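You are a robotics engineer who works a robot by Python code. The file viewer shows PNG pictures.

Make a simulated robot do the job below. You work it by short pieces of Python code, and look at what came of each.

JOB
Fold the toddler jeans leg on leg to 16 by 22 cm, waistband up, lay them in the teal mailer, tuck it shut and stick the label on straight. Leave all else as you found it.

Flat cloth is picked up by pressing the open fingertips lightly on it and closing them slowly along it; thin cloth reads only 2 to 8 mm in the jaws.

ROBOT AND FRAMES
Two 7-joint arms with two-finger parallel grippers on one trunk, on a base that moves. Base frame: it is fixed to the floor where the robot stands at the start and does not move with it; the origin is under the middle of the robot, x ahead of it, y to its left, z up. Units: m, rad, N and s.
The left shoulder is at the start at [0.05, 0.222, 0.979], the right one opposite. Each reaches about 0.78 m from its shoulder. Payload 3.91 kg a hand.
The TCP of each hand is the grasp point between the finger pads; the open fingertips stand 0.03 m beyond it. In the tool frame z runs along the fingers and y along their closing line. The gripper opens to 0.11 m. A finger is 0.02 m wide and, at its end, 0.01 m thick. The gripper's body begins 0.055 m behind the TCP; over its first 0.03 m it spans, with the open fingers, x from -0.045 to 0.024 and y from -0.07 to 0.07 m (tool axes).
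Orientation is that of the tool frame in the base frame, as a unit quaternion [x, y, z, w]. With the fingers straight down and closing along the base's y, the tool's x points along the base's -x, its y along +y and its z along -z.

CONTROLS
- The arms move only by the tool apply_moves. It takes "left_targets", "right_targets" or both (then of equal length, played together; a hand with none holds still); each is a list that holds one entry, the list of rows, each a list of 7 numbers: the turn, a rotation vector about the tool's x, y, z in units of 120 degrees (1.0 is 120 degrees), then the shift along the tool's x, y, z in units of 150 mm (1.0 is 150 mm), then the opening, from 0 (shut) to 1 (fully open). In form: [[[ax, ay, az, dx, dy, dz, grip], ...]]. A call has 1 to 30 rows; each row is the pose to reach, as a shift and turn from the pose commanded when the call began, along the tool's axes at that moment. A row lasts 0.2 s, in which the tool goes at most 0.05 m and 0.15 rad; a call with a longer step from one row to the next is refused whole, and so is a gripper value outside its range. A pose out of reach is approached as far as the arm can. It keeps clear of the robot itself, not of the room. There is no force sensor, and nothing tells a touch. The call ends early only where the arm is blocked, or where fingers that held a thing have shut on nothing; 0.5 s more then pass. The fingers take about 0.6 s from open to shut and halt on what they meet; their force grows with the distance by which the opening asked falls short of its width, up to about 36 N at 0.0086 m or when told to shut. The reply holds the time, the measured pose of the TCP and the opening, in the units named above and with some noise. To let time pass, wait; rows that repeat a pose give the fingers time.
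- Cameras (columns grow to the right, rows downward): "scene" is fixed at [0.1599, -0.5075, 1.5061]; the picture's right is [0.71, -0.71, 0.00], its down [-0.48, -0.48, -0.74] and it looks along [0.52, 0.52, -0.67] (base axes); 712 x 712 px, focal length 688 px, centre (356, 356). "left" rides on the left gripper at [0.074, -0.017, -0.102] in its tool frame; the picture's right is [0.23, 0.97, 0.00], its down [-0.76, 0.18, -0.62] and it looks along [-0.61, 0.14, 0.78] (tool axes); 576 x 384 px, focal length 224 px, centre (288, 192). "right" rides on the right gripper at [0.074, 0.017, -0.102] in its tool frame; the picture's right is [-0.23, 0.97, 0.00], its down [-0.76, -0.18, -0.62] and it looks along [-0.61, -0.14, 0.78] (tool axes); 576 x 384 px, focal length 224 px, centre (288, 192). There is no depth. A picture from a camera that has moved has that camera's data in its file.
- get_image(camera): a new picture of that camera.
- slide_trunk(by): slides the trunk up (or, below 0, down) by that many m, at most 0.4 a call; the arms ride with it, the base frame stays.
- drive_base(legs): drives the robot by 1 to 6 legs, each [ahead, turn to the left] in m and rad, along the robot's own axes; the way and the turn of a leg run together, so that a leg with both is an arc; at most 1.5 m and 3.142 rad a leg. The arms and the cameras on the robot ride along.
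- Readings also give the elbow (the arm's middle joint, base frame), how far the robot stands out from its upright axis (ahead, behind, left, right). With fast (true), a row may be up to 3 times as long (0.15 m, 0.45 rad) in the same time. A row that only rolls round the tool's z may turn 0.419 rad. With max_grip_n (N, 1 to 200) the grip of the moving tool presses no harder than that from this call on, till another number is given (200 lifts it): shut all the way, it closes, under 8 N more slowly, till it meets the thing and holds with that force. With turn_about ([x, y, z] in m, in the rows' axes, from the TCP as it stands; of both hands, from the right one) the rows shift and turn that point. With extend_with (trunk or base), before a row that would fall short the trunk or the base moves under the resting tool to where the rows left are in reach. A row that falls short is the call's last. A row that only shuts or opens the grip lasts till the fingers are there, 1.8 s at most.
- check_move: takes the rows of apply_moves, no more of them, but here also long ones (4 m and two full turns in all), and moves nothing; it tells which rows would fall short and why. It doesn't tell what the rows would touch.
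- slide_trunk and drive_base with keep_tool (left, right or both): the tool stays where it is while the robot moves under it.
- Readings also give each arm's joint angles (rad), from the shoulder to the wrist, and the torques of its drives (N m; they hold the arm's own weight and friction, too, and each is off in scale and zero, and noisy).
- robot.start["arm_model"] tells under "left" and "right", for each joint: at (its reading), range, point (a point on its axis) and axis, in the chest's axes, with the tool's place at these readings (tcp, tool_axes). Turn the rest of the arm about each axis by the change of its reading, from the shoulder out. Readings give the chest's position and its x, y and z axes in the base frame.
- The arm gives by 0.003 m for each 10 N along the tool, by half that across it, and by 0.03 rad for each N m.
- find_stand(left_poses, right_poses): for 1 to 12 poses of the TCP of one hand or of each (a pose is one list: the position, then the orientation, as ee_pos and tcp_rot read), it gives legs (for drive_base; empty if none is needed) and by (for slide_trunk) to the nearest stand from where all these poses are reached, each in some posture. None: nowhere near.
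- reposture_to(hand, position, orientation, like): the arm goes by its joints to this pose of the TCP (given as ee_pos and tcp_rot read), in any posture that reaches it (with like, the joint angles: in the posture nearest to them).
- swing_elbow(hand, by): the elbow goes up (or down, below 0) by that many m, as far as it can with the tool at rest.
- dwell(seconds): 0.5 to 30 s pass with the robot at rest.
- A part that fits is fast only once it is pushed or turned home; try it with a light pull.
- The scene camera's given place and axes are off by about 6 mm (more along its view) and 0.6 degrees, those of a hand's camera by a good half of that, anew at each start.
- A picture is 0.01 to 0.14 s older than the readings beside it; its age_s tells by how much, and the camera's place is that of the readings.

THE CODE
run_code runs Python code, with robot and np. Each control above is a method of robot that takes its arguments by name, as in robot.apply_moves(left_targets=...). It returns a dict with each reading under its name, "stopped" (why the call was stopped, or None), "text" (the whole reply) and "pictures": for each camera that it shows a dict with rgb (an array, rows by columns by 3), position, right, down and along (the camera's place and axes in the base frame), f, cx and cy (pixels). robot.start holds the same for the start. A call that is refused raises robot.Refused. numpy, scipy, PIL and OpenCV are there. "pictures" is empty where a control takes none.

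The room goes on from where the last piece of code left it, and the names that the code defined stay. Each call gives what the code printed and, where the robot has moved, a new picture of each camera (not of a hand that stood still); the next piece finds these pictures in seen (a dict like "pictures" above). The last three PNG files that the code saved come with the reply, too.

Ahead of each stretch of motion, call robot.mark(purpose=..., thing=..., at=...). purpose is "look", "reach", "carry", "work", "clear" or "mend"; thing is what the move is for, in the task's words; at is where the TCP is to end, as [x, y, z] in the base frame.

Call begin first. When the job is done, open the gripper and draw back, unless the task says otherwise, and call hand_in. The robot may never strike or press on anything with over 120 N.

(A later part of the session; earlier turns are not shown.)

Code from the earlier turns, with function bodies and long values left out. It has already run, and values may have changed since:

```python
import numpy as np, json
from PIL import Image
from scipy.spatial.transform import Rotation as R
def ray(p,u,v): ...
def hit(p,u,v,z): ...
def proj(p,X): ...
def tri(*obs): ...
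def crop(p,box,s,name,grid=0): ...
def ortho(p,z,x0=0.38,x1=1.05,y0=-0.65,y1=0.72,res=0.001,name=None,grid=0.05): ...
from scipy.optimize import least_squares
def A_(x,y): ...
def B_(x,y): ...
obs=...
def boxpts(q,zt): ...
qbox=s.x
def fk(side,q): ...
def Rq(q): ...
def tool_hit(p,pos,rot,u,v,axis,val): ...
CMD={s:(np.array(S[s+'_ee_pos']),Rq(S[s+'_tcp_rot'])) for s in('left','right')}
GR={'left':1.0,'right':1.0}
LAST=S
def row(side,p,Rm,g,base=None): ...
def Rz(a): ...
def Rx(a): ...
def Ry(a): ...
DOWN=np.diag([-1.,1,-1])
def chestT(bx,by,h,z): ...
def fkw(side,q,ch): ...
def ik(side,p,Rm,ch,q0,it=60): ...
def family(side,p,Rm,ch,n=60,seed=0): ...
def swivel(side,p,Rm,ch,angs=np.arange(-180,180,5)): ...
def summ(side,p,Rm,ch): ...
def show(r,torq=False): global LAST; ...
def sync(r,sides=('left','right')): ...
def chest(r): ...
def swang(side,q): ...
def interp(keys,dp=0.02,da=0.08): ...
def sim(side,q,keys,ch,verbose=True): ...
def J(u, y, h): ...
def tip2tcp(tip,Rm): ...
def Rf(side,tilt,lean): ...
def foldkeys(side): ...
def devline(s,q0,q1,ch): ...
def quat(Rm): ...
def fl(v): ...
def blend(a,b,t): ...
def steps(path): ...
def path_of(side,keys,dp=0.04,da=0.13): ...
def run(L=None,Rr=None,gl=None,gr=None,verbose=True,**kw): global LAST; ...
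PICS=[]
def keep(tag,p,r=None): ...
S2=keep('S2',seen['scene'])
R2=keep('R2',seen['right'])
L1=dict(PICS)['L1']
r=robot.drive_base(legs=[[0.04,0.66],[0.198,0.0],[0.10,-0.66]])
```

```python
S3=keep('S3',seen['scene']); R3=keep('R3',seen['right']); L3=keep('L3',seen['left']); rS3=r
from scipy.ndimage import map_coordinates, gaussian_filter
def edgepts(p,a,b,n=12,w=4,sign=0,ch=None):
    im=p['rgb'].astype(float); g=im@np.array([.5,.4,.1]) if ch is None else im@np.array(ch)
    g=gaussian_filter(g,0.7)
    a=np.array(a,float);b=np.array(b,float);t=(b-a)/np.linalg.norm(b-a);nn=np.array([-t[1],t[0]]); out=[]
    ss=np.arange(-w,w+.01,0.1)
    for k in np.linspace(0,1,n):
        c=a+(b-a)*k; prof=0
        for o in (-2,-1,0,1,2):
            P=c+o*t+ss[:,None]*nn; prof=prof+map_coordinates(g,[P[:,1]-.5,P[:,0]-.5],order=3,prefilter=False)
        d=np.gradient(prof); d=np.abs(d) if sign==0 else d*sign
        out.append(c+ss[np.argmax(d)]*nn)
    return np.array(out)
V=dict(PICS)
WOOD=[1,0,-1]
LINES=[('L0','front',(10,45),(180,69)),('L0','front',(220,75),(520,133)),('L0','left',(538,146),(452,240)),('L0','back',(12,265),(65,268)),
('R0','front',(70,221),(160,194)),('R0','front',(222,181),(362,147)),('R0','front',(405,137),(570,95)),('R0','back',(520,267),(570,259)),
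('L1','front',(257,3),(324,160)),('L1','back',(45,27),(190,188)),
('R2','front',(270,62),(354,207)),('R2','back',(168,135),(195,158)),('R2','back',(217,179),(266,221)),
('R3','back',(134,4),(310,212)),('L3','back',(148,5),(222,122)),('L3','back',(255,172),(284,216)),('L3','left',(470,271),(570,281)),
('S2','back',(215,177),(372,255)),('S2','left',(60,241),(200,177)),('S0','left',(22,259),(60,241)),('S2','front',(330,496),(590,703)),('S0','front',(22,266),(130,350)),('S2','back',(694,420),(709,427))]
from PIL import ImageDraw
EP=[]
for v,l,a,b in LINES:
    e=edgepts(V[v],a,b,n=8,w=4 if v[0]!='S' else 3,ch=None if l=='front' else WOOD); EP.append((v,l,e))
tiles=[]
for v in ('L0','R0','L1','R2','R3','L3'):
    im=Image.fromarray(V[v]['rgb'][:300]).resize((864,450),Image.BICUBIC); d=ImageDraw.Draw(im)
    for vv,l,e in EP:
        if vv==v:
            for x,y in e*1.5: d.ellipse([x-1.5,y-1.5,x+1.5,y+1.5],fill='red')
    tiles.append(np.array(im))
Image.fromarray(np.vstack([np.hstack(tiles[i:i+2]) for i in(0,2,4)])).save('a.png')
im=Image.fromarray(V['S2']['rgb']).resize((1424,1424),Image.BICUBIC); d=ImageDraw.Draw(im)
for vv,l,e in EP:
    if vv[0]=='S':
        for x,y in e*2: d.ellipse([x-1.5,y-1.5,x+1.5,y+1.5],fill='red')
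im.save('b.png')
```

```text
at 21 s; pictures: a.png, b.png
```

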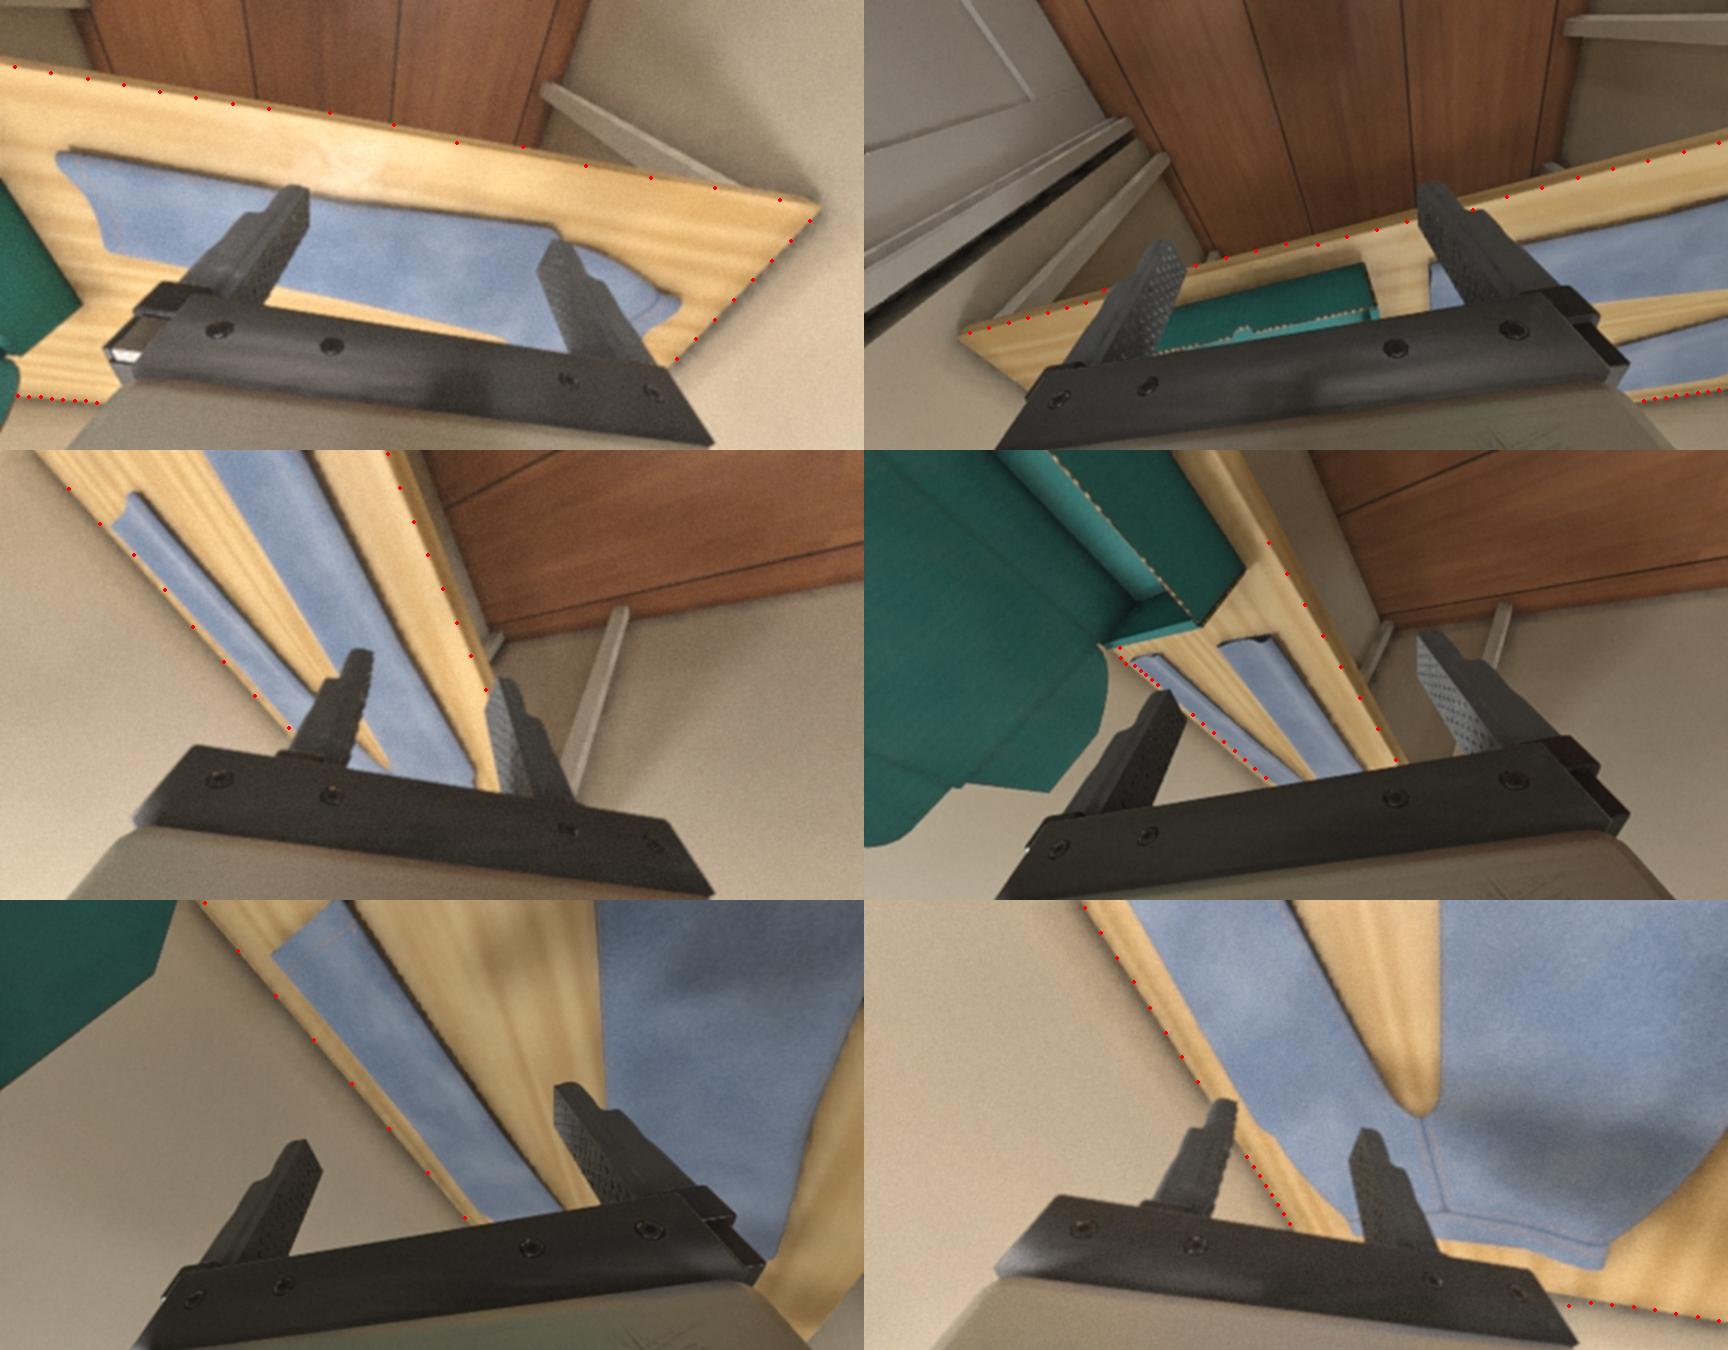

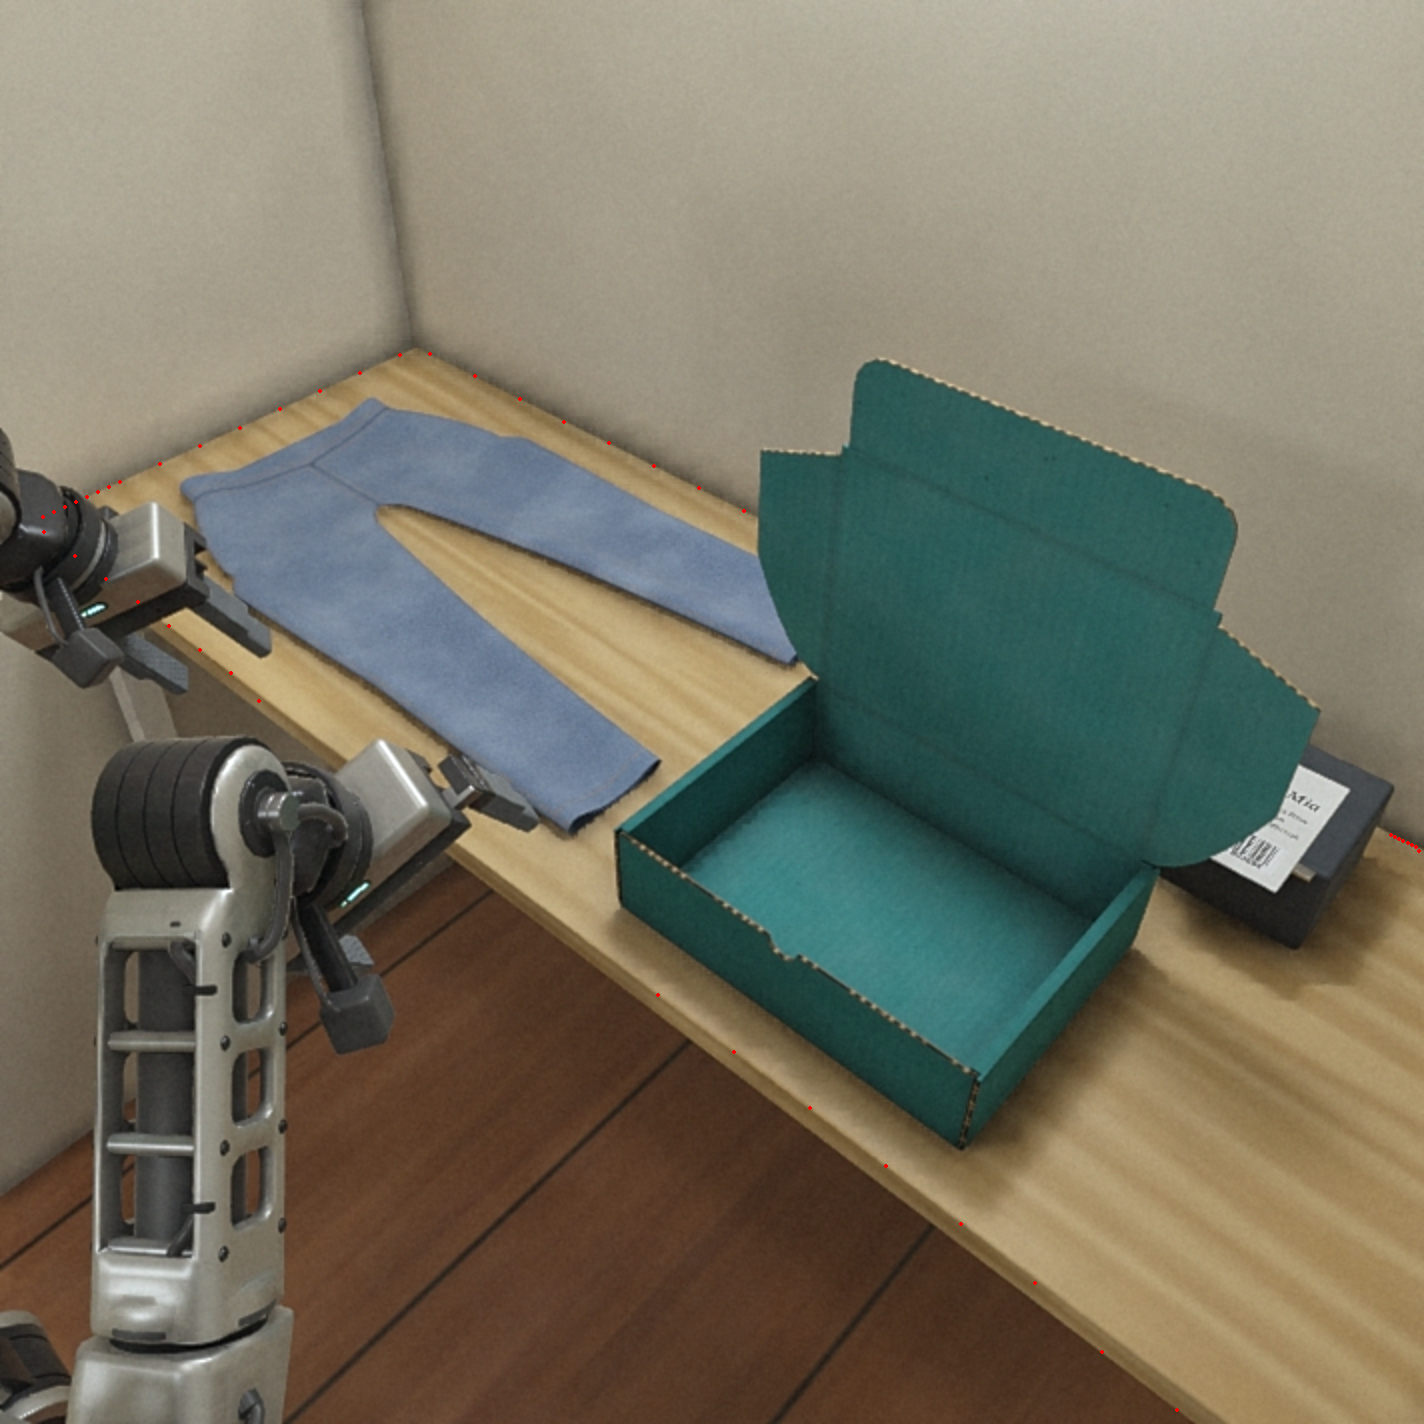

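```python
EP=[(v,l,e) for v,l,e in EP if not(v[0]=='S' and l=='front')]
for v,a,b in (('S2',(330,494),(598,706)),('S0',(22,265),(130,345))):
    EP.append((v,'front',edgepts(V[v],a,b,n=8,w=3.5,sign=-1)))
def cam(p,c):
    """correction c: rotvec(3), shift(3) in the camera's own axes"""
    M=np.c_[p['right'],p['down'],p['along']]; U,_,Vt=np.linalg.svd(M); M=U@Vt
    M2=M@R.from_rotvec(c[:3]).as_matrix(); q=dict(p); q['position']=np.array(p['position'])+M@c[3:6]
    q['right'],q['down'],q['along']=M2.T; return q
PT={'FLb':[('S2',310.1,451.6),('R0',333.2,175.2),('R2',255,78.7)],
'FLt':[('S2',307.2,415.1),('R2',226.2,118)],
'BLt':[('S2',405.4,338.2),('R2',161.7,132.7)],
'crotch':[('S2',188.8,253.3),('L1',259.5,213),('L3',372,145)],
'junc':[('S2',156.3,232.3),('L3',387.5,208)],
'fho':[('R2',177.3,141.3),('L1',73.5,50.5),('R3',181,39)],
'nhi':[('S2',330,379.8),('R2',235,131),('L0',70.5,166.5)],
'flap':[('S2',380.5,225.7),('R2',124,228),('R3',103,49)],
'wn':[('S2',90,243),('L3',494,246),('L0',454,201)]}
WT=dict(crotch=.4,fho=.6,nhi=.4,wn=.3)
def unpack(x): return {'S':x[0:6],'L':x[6:12],'R':x[12:18]},x[18:23],dict(zip(PT,x[23:].reshape(-1,3)))
def resid(x):
    C,(zt,yaw,fr,bk,lf),X=unpack(x); out=[]
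    cs={v:cam(V[v],C[v[0]]) for v in V}
    eu=np.array([np.cos(yaw),np.sin(yaw),0]); ev=np.array([-np.sin(yaw),np.cos(yaw),0]); ez=np.array([0,0,zt])
    Ls={'front':(eu*fr+ez,ev),'back':(eu*bk+ez,ev),'left':(ev*lf+ez,eu)}
    for v,l,e in EP:
        p=cs[v]; n=np.cross(Ls[l][0]-p['position'],Ls[l][1]); nc=np.array([n@p['right'],n@p['down'],n@p['along']]); nc/=np.linalg.norm(nc[:2])
        out.append(((e-[p['cx'],p['cy']])@nc[:2]+p['f']*nc[2])/0.9)
    for k,o in PT.items():
        for v,u,w in o: out.append((proj(cs[v],X[k])-[u,w])*WT.get(k,1)/0.7)
    out.append([(X['FLb'][2]-zt)/0.001,(X['FLt'][2]-X['BLt'][2])/0.001,(X['FLt'][0]-X['FLb'][0])/0.001,(X['FLt'][1]-X['FLb'][1])/0.001])
    for k,(sr,sp) in {'S':(0.007,0.005),'L':(0.004,0.0025),'R':(0.004,0.0025)}.items(): out+= [C[k][:3]/sr,C[k][3:]/sp]
    return np.concatenate(out)
x0=np.r_[np.zeros(18),0.81,0.057,0.49,0.91,0.6,np.concatenate([tri(*[(V[v],u,w) for v,u,w in o])[0] for o in PT.values()])]
sol=least_squares(resid,x0,loss='soft_l1',x_scale=0.01)
CC,TB,XX=unpack(sol.x); print(CC,TB); [print(k,v) for k,v in XX.items()]
cov=np.linalg.inv(sol.jac.T@sol.jac); print('sd',np.sqrt(np.diag(cov))[:23]); rr=resid(sol.x); print(np.sqrt((rr**2).mean()))
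i=0
for v,l,e in EP: print(v,l,rr[i:i+len(e)].round(1)); i+=len(e)
print(rr[i:].round(1))
```

```text
{'S': array([ 0.0005,  0.0058, -0.0049,  0.0067, -0.0003, -0.0076]), 'L': array([-0.0051, -0.0037,  0.0017,  0.0029,  0.0008, -0.0001]), 'R': array([-0.0038,  0.0033, -0.0019,  0.0051, -0.0001, -0.0004])} [0.7911 0.0616 0.5018 0.9501 0.6242]
FLb [ 0.5428 -0.0546  0.7922]
FLt [ 0.5415 -0.0541  0.8671]
BLt [ 0.7404 -0.0432  0.8679]
crotch [0.6983 0.4467 0.796 ]
junc [0.6933 0.5503 0.7975]
fho [0.8921 0.0348 0.8079]
nhi [0.6475 0.0184 0.8044]
flap [0.7385 0.0084 0.9517]
wn [0.5781 0.5851 0.8093]
sd [0.0024 0.0025 0.0022 0.0029 0.0026 0.0034 0.0034 0.0032 0.002  0.0013
 0.0015 0.002  0.0034 0.0023 0.0017 0.0015 0.0016 0.0018 0.0029 0.0019
 0.0014 0.0028 0.0054]
6.651198496891759
L0 front [ 0.4  0.3  0.4  0.3  0.3  0.3  0.1 -0.7]
L0 front [-5.8 -5.5  0.  -5.4  0.3  0.9  0.1  0.2]
L0 left [-0.1 -0.1  0.1  0.1 -0.1 -0.1  0.   0.2]
L0 back [ 0.   0.1 -0.2 -0.   0.1 -0.1 -0.2  0.1]
R0 front [ 0.5  0.6  0.3  0.2  0.2  0.3 -0.3 -6.5]
R0 front [-6.9 -6.7 -6.4 -6.2  0.3  0.3  0.3  0.4]
R0 front [ 3.8  0.1  0.2 -0.  -0.1  0.  -0.   0.1]
R0 back [ 0.3  0.   0.2  0.1 -0.  -0.  -0.1 -0.1]
L1 front [-1.3  0.6  0.1  0.3  0.3  0.3  0.1  0.1]
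L1 back [ 0.8  0.6 -2.5 -2.6  0.6  0.3  0.3 -3.2]
R2 front [-0.2 -0.1 -0.1  0.3  0.   0.   0.1  0.1]
R2 back [-2.7  2.2  3.   0.1 -0.2 -0.4 -0.6 -0.8]
R2 back [-1.4 -1.5 -1.6 -1.7 -1.7 -1.6 -1.6 -1.9]
R3 back [-2.8  1.2  1.2  1.2  0.8  0.9  0.5  0.5]
L3 back [ 0.1  0.5  0.4 -0.1  0.1  0.2  0.2 -0. ]
L3 back [-0.1 -0.2 -0.3 -0.3 -0.3 -0.1 -0.3 -0. ]
L3 left [-7.4 -2.  -0.9  0.2  0.5  0.4  0.5  0.5]
S2 back [-0.1  0.1  0.  -0.1  0.3  0.1  0.2  0.2]
S2 left [-0.1  0.   0.  -0.1 -0.  -0.2 -0.1 -0.1]
S0 left [ 0.2  0.2  0.3  0.1  0.   0.1 -0.1  0.1]
S2 back [-0.3 -0.2 -0.1 -0.   0.   0.1  0.2 -1.3]
S2 front [ 0.   0.1  0.3  0.3  0.3  0.4 -0.1 -1.3]
S0 front [-0.5 -0.6 -0.4  0.1 -0.  -0.2 -0.2  3.5]
[  0.4   0.6   0.2  -1.    0.8   0.4  -0.1  -1.   -0.9  -0.5   0.3  -0.2
   1.3  -0.9   0.5   0.2  -0.1   0.2   0.2   0.2  -0.6  -0.3  -0.2  -0.4
   1.1  -0.3  -0.4   0.6  -0.2  -0.2  -0.2   0.2   0.2  -0.2  -0.1   0.5
  -0.2  71.2  46.6 -58.9  -0.6   0.6   0.1  -0.    0.   -0.1   0.1   0.1
   1.1  -0.8  -1.3   0.5   0.1   0.8  -0.7   1.3  -0.1  -1.5  -1.3  -0.9
   0.4   1.2   0.3  -0.1  -1.    0.8  -0.5   2.   -0.   -0.1]
at 21 s; pictures: none, as the robot has not moved
```

```python
i=0; EP2=[]
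for v,l,e in EP:
    k=np.abs(rr[i:i+len(e)])<2.0; i+=len(e); EP2.append((v,l,e[k]))
EP=EP2
PT['flap']=[('S2',380.5,225.7),('R3',103,49)]
x0=sol.x.copy(); x0[23+3*7:23+3*8]=tri(*[(V[v],u,w) for v,u,w in PT['flap']])[0]
sol=least_squares(resid,x0,loss='soft_l1',x_scale=0.01)
CC,TB,XX=unpack(sol.x); print(CC,TB); [print(k,v) for k,v in XX.items()]
rr=resid(sol.x); print(np.sqrt((rr**2).mean())); print(rr[sum(len(e) for _,_,e in EP):].round(1))
def C(p,name): return cam(p,CC[name[0].upper()])
ZT=TB[0]
ortho(C(S2,'S'),ZT+0.006,x0=0.45,x1=1.0,y0=-0.1,y1=0.72,res=0.0006,name='a.png')
ortho(C(L3,'L'),ZT+0.006,x0=0.45,x1=1.0,y0=-0.1,y1=0.72,res=0.0006,name='b.png')
ortho(C(R3,'R'),ZT+0.006,x0=0.45,x1=1.0,y0=-0.1,y1=0.72,res=0.0006,name='c.png');
```

```text
{'S': array([ 0.0003,  0.0063, -0.0041,  0.0068, -0.0006, -0.0087]), 'L': array([-0.0065, -0.0035,  0.002 ,  0.0021,  0.0003, -0.0008]), 'R': array([-0.0079,  0.0002, -0.0002,  0.0054, -0.0015, -0.0004])} [0.7925 0.0608 0.5014 0.9492 0.6229]
FLb [ 0.5424 -0.0554  0.7932]
FLt [ 0.5414 -0.0548  0.8673]
BLt [ 0.7407 -0.0439  0.8682]
crotch [0.6985 0.446  0.7968]
junc [0.6934 0.5492 0.7986]
fho [0.8909 0.0345 0.8087]
nhi [0.6474 0.0177 0.805 ]
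flap [0.7394 0.0078 0.9501]
wn [0.5782 0.5845 0.81  ]
4.7749806993612465
[ 0.2  0.6  0.4 -0.8  0.3  0.3 -0.1 -0.7 -1.2 -0.4  0.3 -0.2  1.3 -1.
  0.4  0.2 -0.1  0.1  0.2  0.2 -0.8 -0.3 -0.3 -0.5  1.5 -0.3 -0.3  0.5
 -0.2 -0.2 -0.3  0.2  0.2 -0.3 -0.1  0.6  0.1 72.6 -0.1  0.3 -0.   0.
  0.  -0.1  0.1  0.1  0.7 -0.8 -1.   0.6  0.   0.9 -0.6  1.4 -0.1 -1.7
 -1.6 -0.9  0.5  0.8  0.1 -0.3 -2.   0.1 -0.1  2.2 -0.6 -0.2]
at 21 s; pictures: a.png, b.png, c.png
```

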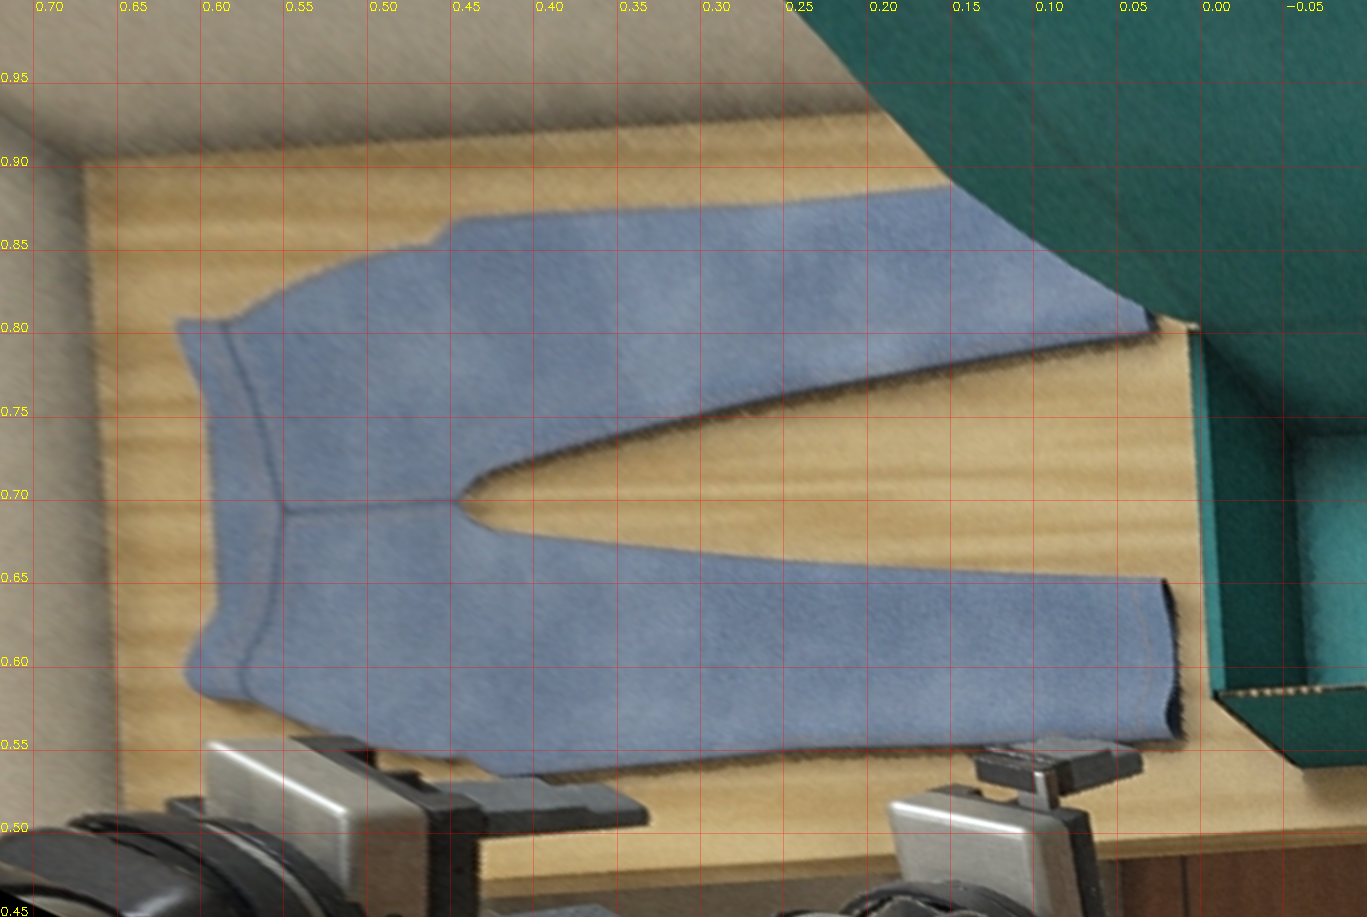

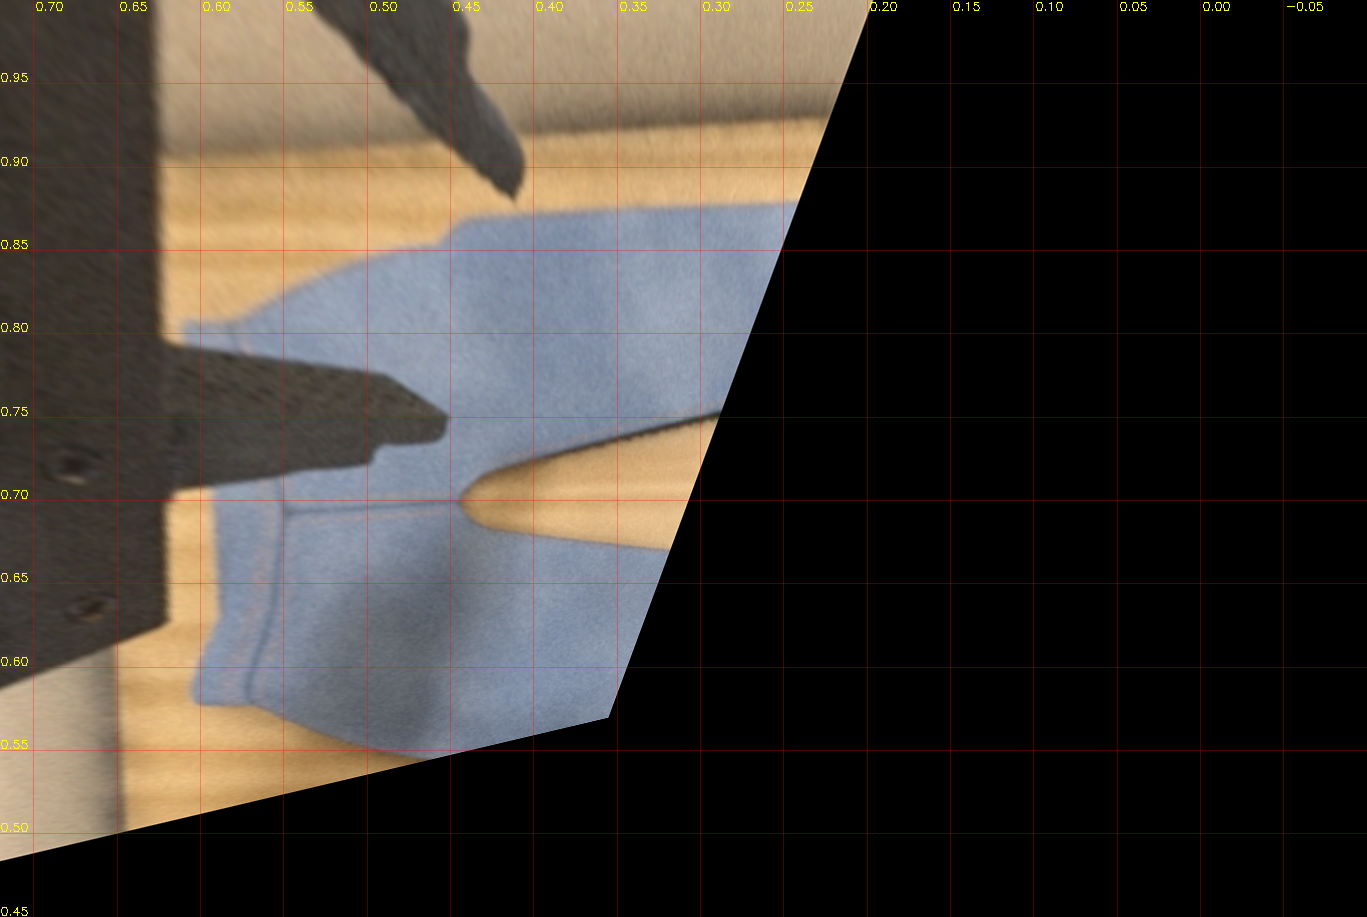

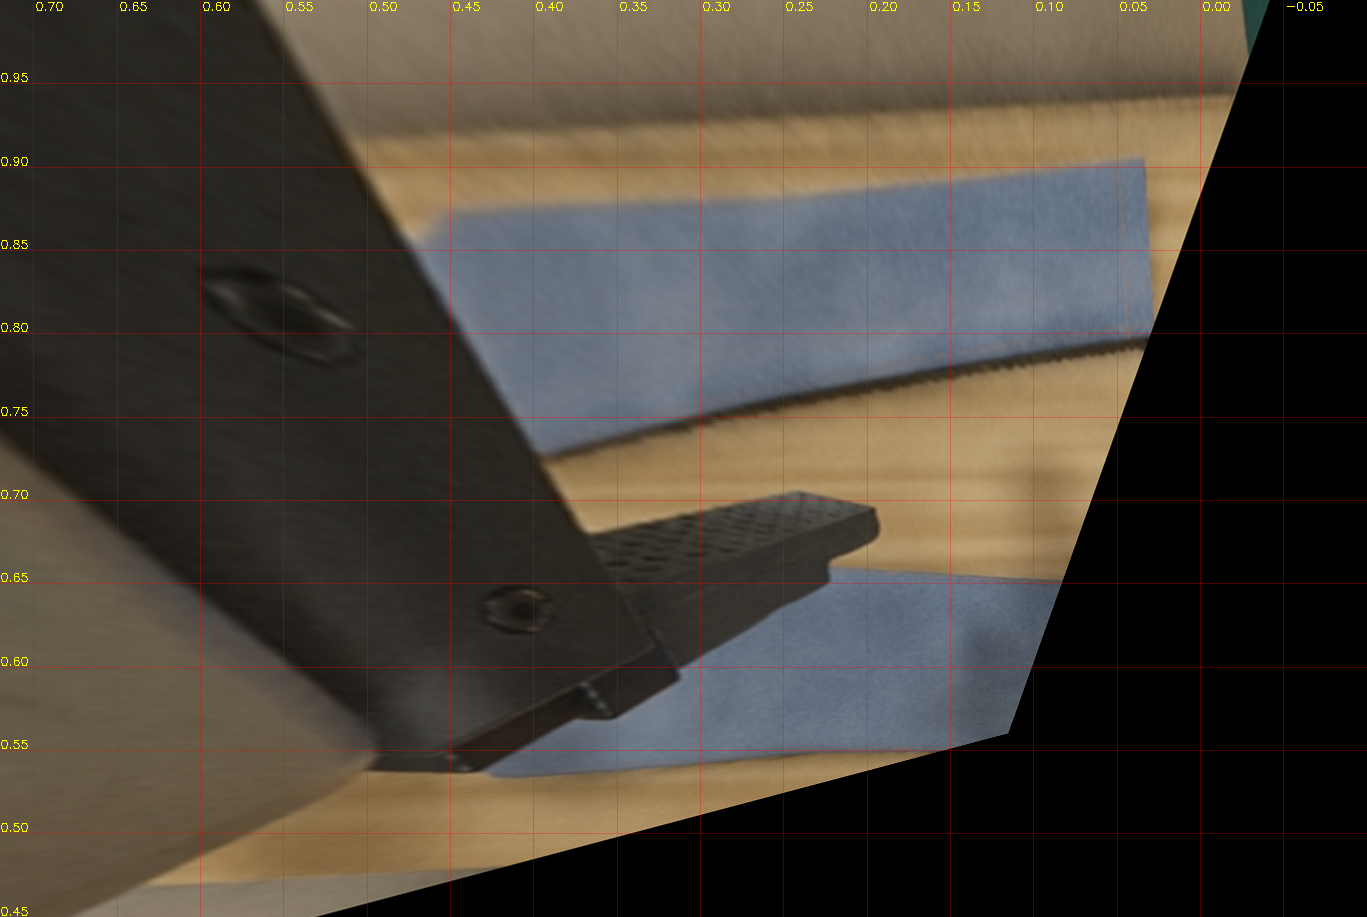

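```python
PT['flap']=[('R2',140+97/6,60+772/6),('R3',103,49)]
x0=sol.x.copy(); x0[23+3*7:23+3*8]=tri(*[(V[v],u,w) for v,u,w in PT['flap']])[0]
sol=least_squares(resid,x0,loss='soft_l1',x_scale=0.01)
CC,TB,XX=unpack(sol.x); print(CC,TB); [print(k,v) for k,v in XX.items()]; rr=resid(sol.x); print(np.sqrt((rr**2).mean()))
ZT=TB[0]; scC=C(S2,'S')
f=lambda q: np.concatenate([proj(scC,boxpts(q,ZT)[k])-v for k,v in obs.items()]+[[(q[7]-q[4]+0.004)*100]])
s=least_squares(f,qbox); qbox=s.x; print(qbox,np.degrees(qbox[[2,6,9,10]]))
for k,v in boxpts(qbox,ZT).items(): print(k,v)
JY=3.3
def J(u,y,h):
    return np.array([0.6935+(0.55-y)*np.tan(np.radians(JY))+u*np.cos(np.radians(JY)),y+u*np.sin(np.radians(JY)),ZT+h])
def toJ(p):
    d=np.array(p[:2])-[0.6935,0.55]; a=np.radians(JY); u=d@[np.cos(a),np.sin(a)]; return u,p[1]-u*np.sin(a)
for k in('crotch','junc','fho','nhi','wn'): print(k,toJ(XX[k]))
def Rf(tilt,lean): return Rz(JY)@Ry(-tilt)@Rx(lean)@Rz(90)@DOWN
def foldkeys(side):
    if side=='left': pts=[(0.125,0.04,0,5),(0.125,0,0,5),(0.09,0.04,8,5),(0.0,0.09,25,4),(-0.07,0.06,35,2),(-0.10,0.02,40,0),(-0.14,0.07,40,0)]; y=0.51
    else: pts=[(0.148,0.04,0,-17),(0.148,0,0,-17),(0.11,0.04,8,-17),(0,0.09,25,-17),(-0.08,0.06,35,-10),(-0.125,0.02,40,-5),(-0.165,0.07,40,-5)]; y=0.075
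    return [(tip2tcp(J(u,y,h),Rf(t,l)),Rf(t,l)) for u,h,t,l in pts]
for (dx,h) in ((0.03,0.06),):
    ch=chestT(0.288+dx,0.168,h,1.2195)
    for s_ in('left','right'):
        q=np.array(r[s_+'_joint angles']); p,Rt,_,_=fkw(s_,q,ch); print(s_); sim(s_,q,[(p,Rt)]+foldkeys(s_),ch)
```

```text
{'S': array([-0.0003,  0.0058, -0.0042,  0.0071, -0.0016, -0.0099]), 'L': array([-0.0062, -0.0022,  0.0023,  0.0019,  0.0008, -0.0012]), 'R': array([-0.0086,  0.0011, -0.0007,  0.0056, -0.002 ,  0.    ])} [0.7915 0.0613 0.5019 0.9506 0.6253]
FLb [ 0.5429 -0.0547  0.7923]
FLt [ 0.5418 -0.0541  0.8667]
BLt [ 0.7418 -0.0429  0.8675]
crotch [0.6981 0.4463 0.7971]
junc [0.6927 0.5488 0.7995]
fho [0.8901 0.035  0.8087]
nhi [0.6474 0.018  0.8051]
flap [0.7293 0.0085 0.9536]
wn [0.5777 0.5844 0.8109]
0.568916679126873
[ 0.6516 -0.1853  0.0623  0.2758  0.1997  0.0751  1.5695  0.1953  0.2527
  0.0175 -0.0052  0.0636  0.008   0.0223] [ 3.568  89.9257  1.0007 -0.2973]
FLt [ 0.5434 -0.0539  0.8666]
FLb [ 0.5434 -0.0539  0.7915]
FRt [ 0.5605 -0.3292  0.8666]
FRb [ 0.5605 -0.3292  0.7915]
BLt [ 0.7427 -0.0415  0.8666]
BRt [ 0.7599 -0.3167  0.8666]
BRb [ 0.7599 -0.3167  0.7915]
BLb [ 0.7427 -0.0415  0.7915]
LL [ 0.7432 -0.053   1.062 ]
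LR [ 0.7589 -0.3052  1.062 ]
fL0 [ 0.7432 -0.053   1.054 ]
fR0 [ 0.7589 -0.3052  1.054 ]
fL [0.7382 0.0104 1.0317]
fR [ 0.7632 -0.3687  1.0317]
crotch (np.float64(-0.0013872078722030406), np.float64(0.4463556168135379))
junc (np.float64(-0.0008948707194380656), np.float64(0.5488723828212977))
fho (np.float64(0.16666523155792135), np.float64(0.025366714113110173))
nhi (np.float64(-0.07661793716078377), np.float64(0.022411981717881314))
wn (np.float64(-0.11362961371907215), np.float64(0.5908936460581987))
left
    [0.821 0.515 0.861] q [ 0.64  0.26 -0.12  1.19  0.2  -1.81  1.56] sw 14 elb [0.538 0.479 1.001] ely 0.479 0.492 
    [0.821 0.515 0.821] q [ 0.62  0.25 -0.13  1.08  0.19 -1.69  1.56] sw 14 elb [0.534 0.474 0.996] ely 0.474 0.478 
    [0.782 0.512 0.861] q [ 0.41  0.3  -0.06  1.54  0.22 -1.79  1.6 ] sw 14 elb [0.48  0.487 0.966] ely 0.477 0.487 
    [0.683 0.507 0.909] q [-0.05  0.32  0.14  2.2   0.29 -1.72  1.64] sw 13 elb [0.353 0.49  0.938] ely 0.488 0.492 
    [0.609 0.504 0.876] q [-0.52  0.22  0.29  2.37  0.34 -1.28  1.54] sw 5 elb [0.223 0.457 0.96 ] ely 0.457 0.488 
    [0.577 0.503 0.835] q [-0.73  0.17  0.31  2.29  0.43 -0.92  1.42] sw 1 elb [0.172 0.439 0.988] ely 0.439 0.453 
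    [0.537 0.501 0.885] q [-0.94  0.24  0.4   2.47  0.53 -0.89  1.49] sw 5 elb [0.129 0.458 1.035] ely 0.438 0.458 ERR 0.007
right
    [0.868 0.092 0.86 ] q [ 0.89 -0.07 -0.66  0.83  0.2  -1.77 -1.08] sw 34 elb [ 0.619 -0.004  1.046] ely -0.086 -0.004 
    [0.868 0.092 0.82 ] q [ 0.89 -0.1  -0.67  0.67  0.19 -1.62 -1.08] sw 35 elb [0.617 0.007 1.046] ely -0.002 0.007 
    [0.826 0.09  0.86 ] q [ 0.68  0.05 -0.71  1.28  0.13 -1.85 -0.96] sw 36 elb [ 0.579 -0.04   0.997] ely -0.040 -0.005 
    [0.708 0.083 0.908] q [ 0.8   0.44 -1.31  2.03  0.4  -1.97 -0.22] sw 74 elb [ 0.59  -0.149  1.03 ] ely -0.149 -0.046 
    [0.624 0.075 0.876] q [ 0.62  0.57 -1.55  2.29  0.02 -1.9  -0.01] sw 89 elb [ 0.542 -0.185  1.007] ely -0.185 -0.153 
    [0.577 0.069 0.834] q [ 0.51  0.63 -1.75  2.27 -0.29 -1.76  0.13] sw 99 elb [ 0.509 -0.204  0.998] ely -0.204 -0.188 
    [0.537 0.067 0.884] q [ 0.35  0.62 -1.7   2.47 -0.44 -1.96 -0.02] sw 97 elb [ 0.476 -0.201  0.98 ] ely -0.204 -0.198
at 21 s; pictures: none, as the robot has not moved
```

```python
robot.mark(purpose='reach',thing='toddler jeans (far leg)',at=fl(foldkeys('right')[1][0]))
r=robot.drive_base(legs=[[0.03,0.06]]); show(r); sync(r)
KL=(tip2tcp(J(0.095,0.50,0.075),Rf(10,5)),Rf(10,5)); KR=(tip2tcp(J(0.105,0.08,0.075),Rf(14,-17)),Rf(14,-17))
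def both(KLs,KRs,dp=0.03,da=0.11):
    """segment-wise synchronised paths"""
    L=[];Rr=[];a=CMD['left'];b=CMD['right']
    for kl,kr in zip(KLs,KRs):
        n=max(len(interp([a,kl],dp,da)),len(interp([b,kr],dp,da)))
        L+=[blend(a,kl,(i+1)/n) for i in range(n)]; Rr+=[blend(b,kr,(i+1)/n) for i in range(n)]; a,b=kl,kr
    return L,Rr
def check(L=None,Rr=None):
    a={}
    for s,P in(('left',L),('right',Rr)):
        if P is not None:
            idx=np.unique(np.linspace(0,len(P)-1,min(30,len(P))).round().astype(int)); a[s+'_targets']=[[row(s,*P[i],GR[s]) for i in idx]]
    t=robot.check_move(**a)['text']; print('check:',t); return t=='every row is in reach'
L,Rr=both([KL],[KR])
for s_,K in(('left',KL),('right',KR)): sim(s_,r[s_+'_joint angles'],[CMD[s_],K],chest(r))
if check(L,Rr):
    r=run(L,Rr,gl=0.05/0.11,gr=np.linspace(1,0.05/0.11,len(L)))
    print([swang(s_,r[s_+'_joint angles']) for s_ in('left','right')])
```

```text
t 22.2 stopped None base [0.3143, 0.1651, 0.057] chest [0.3179, 0.1676, 1.2195] out [0.46, 0.29, 0.38, 0.33]
  left [0.7142, 0.3929, 0.9498] [-0.472, 0.843, -0.114, 0.232] gap 0.055 elb [0.411, 0.493, 0.945] q [0.159, 0.353, -0.278, 2.264, 0.223, -1.798, 1.403] 
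  right [0.7118, 0.1218, 0.96] [-0.622, 0.719, -0.108, 0.291] gap 0.11 elb [0.459, -0.089, 0.934] q [0.201, 0.18, -0.607, 2.274, 0.049, -1.737, -0.681] 
    [0.786 0.503 0.896] q [ 0.44  0.28 -0.06  1.62  0.21 -1.87  1.61] sw 14 elb [0.489 0.482 0.969] ely 0.482 0.492 
    [0.818 0.094 0.894] q [ 0.64  0.07 -0.71  1.47  0.07 -1.92 -0.92] sw 35 elb [ 0.572 -0.046  0.99 ] ely -0.086 -0.046 
check: every row is in reach
t 24.1 stopped None base [0.3144, 0.1651, 0.059] chest [0.3175, 0.1674, 1.2195] out [0.54, 0.29, 0.36, 0.3]
  left [0.7864, 0.5024, 0.8962] [0.727, -0.68, 0.028, -0.091] gap 0.05 elb [0.49, 0.48, 0.969] q [0.445, 0.271, -0.051, 1.613, 0.199, -1.876, 1.604] 
  right [0.8178, 0.0944, 0.8948] [0.701, -0.687, 0.189, 0.016] gap 0.0502 elb [0.574, -0.047, 0.992] q [0.651, 0.068, -0.716, 1.463, 0.077, -1.922, -0.918] 
[np.float64(13.155340874555835), np.float64(35.55255266921451)]
at 24 s; pictures: scene, right, left
```

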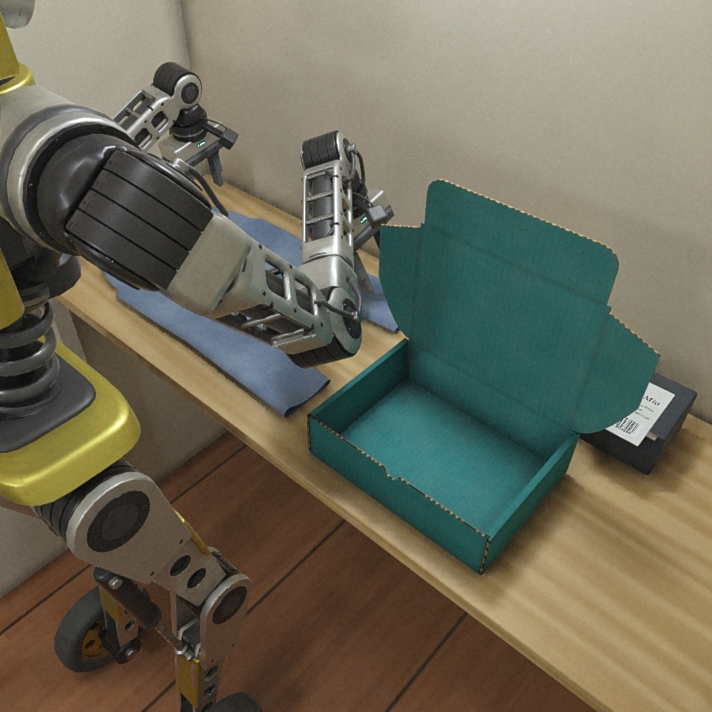

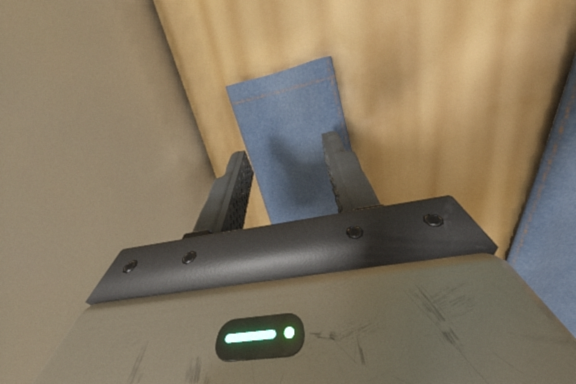

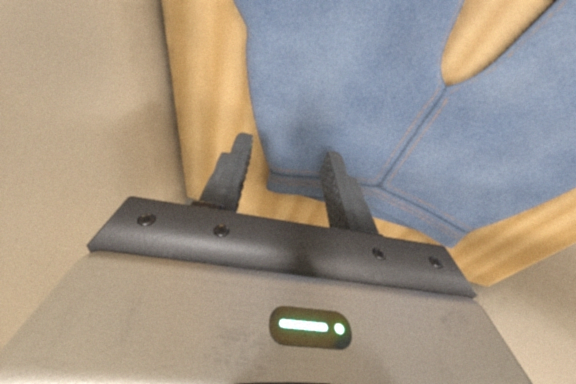

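```python
V['R4']=seen['right']; V['L4']=seen['left']; V['S4']=seen['scene']; rS4=r
crop(V['R4'],(140,0,400,240),5,'a.png',10)
crop(V['L4'],(150,0,576,300),3.3,'b.png',10)
crop(V['L3'],(280,100,520,280),5,'c.png',10)
```

```text
at 24 s; pictures: a.png, b.png, c.png
```

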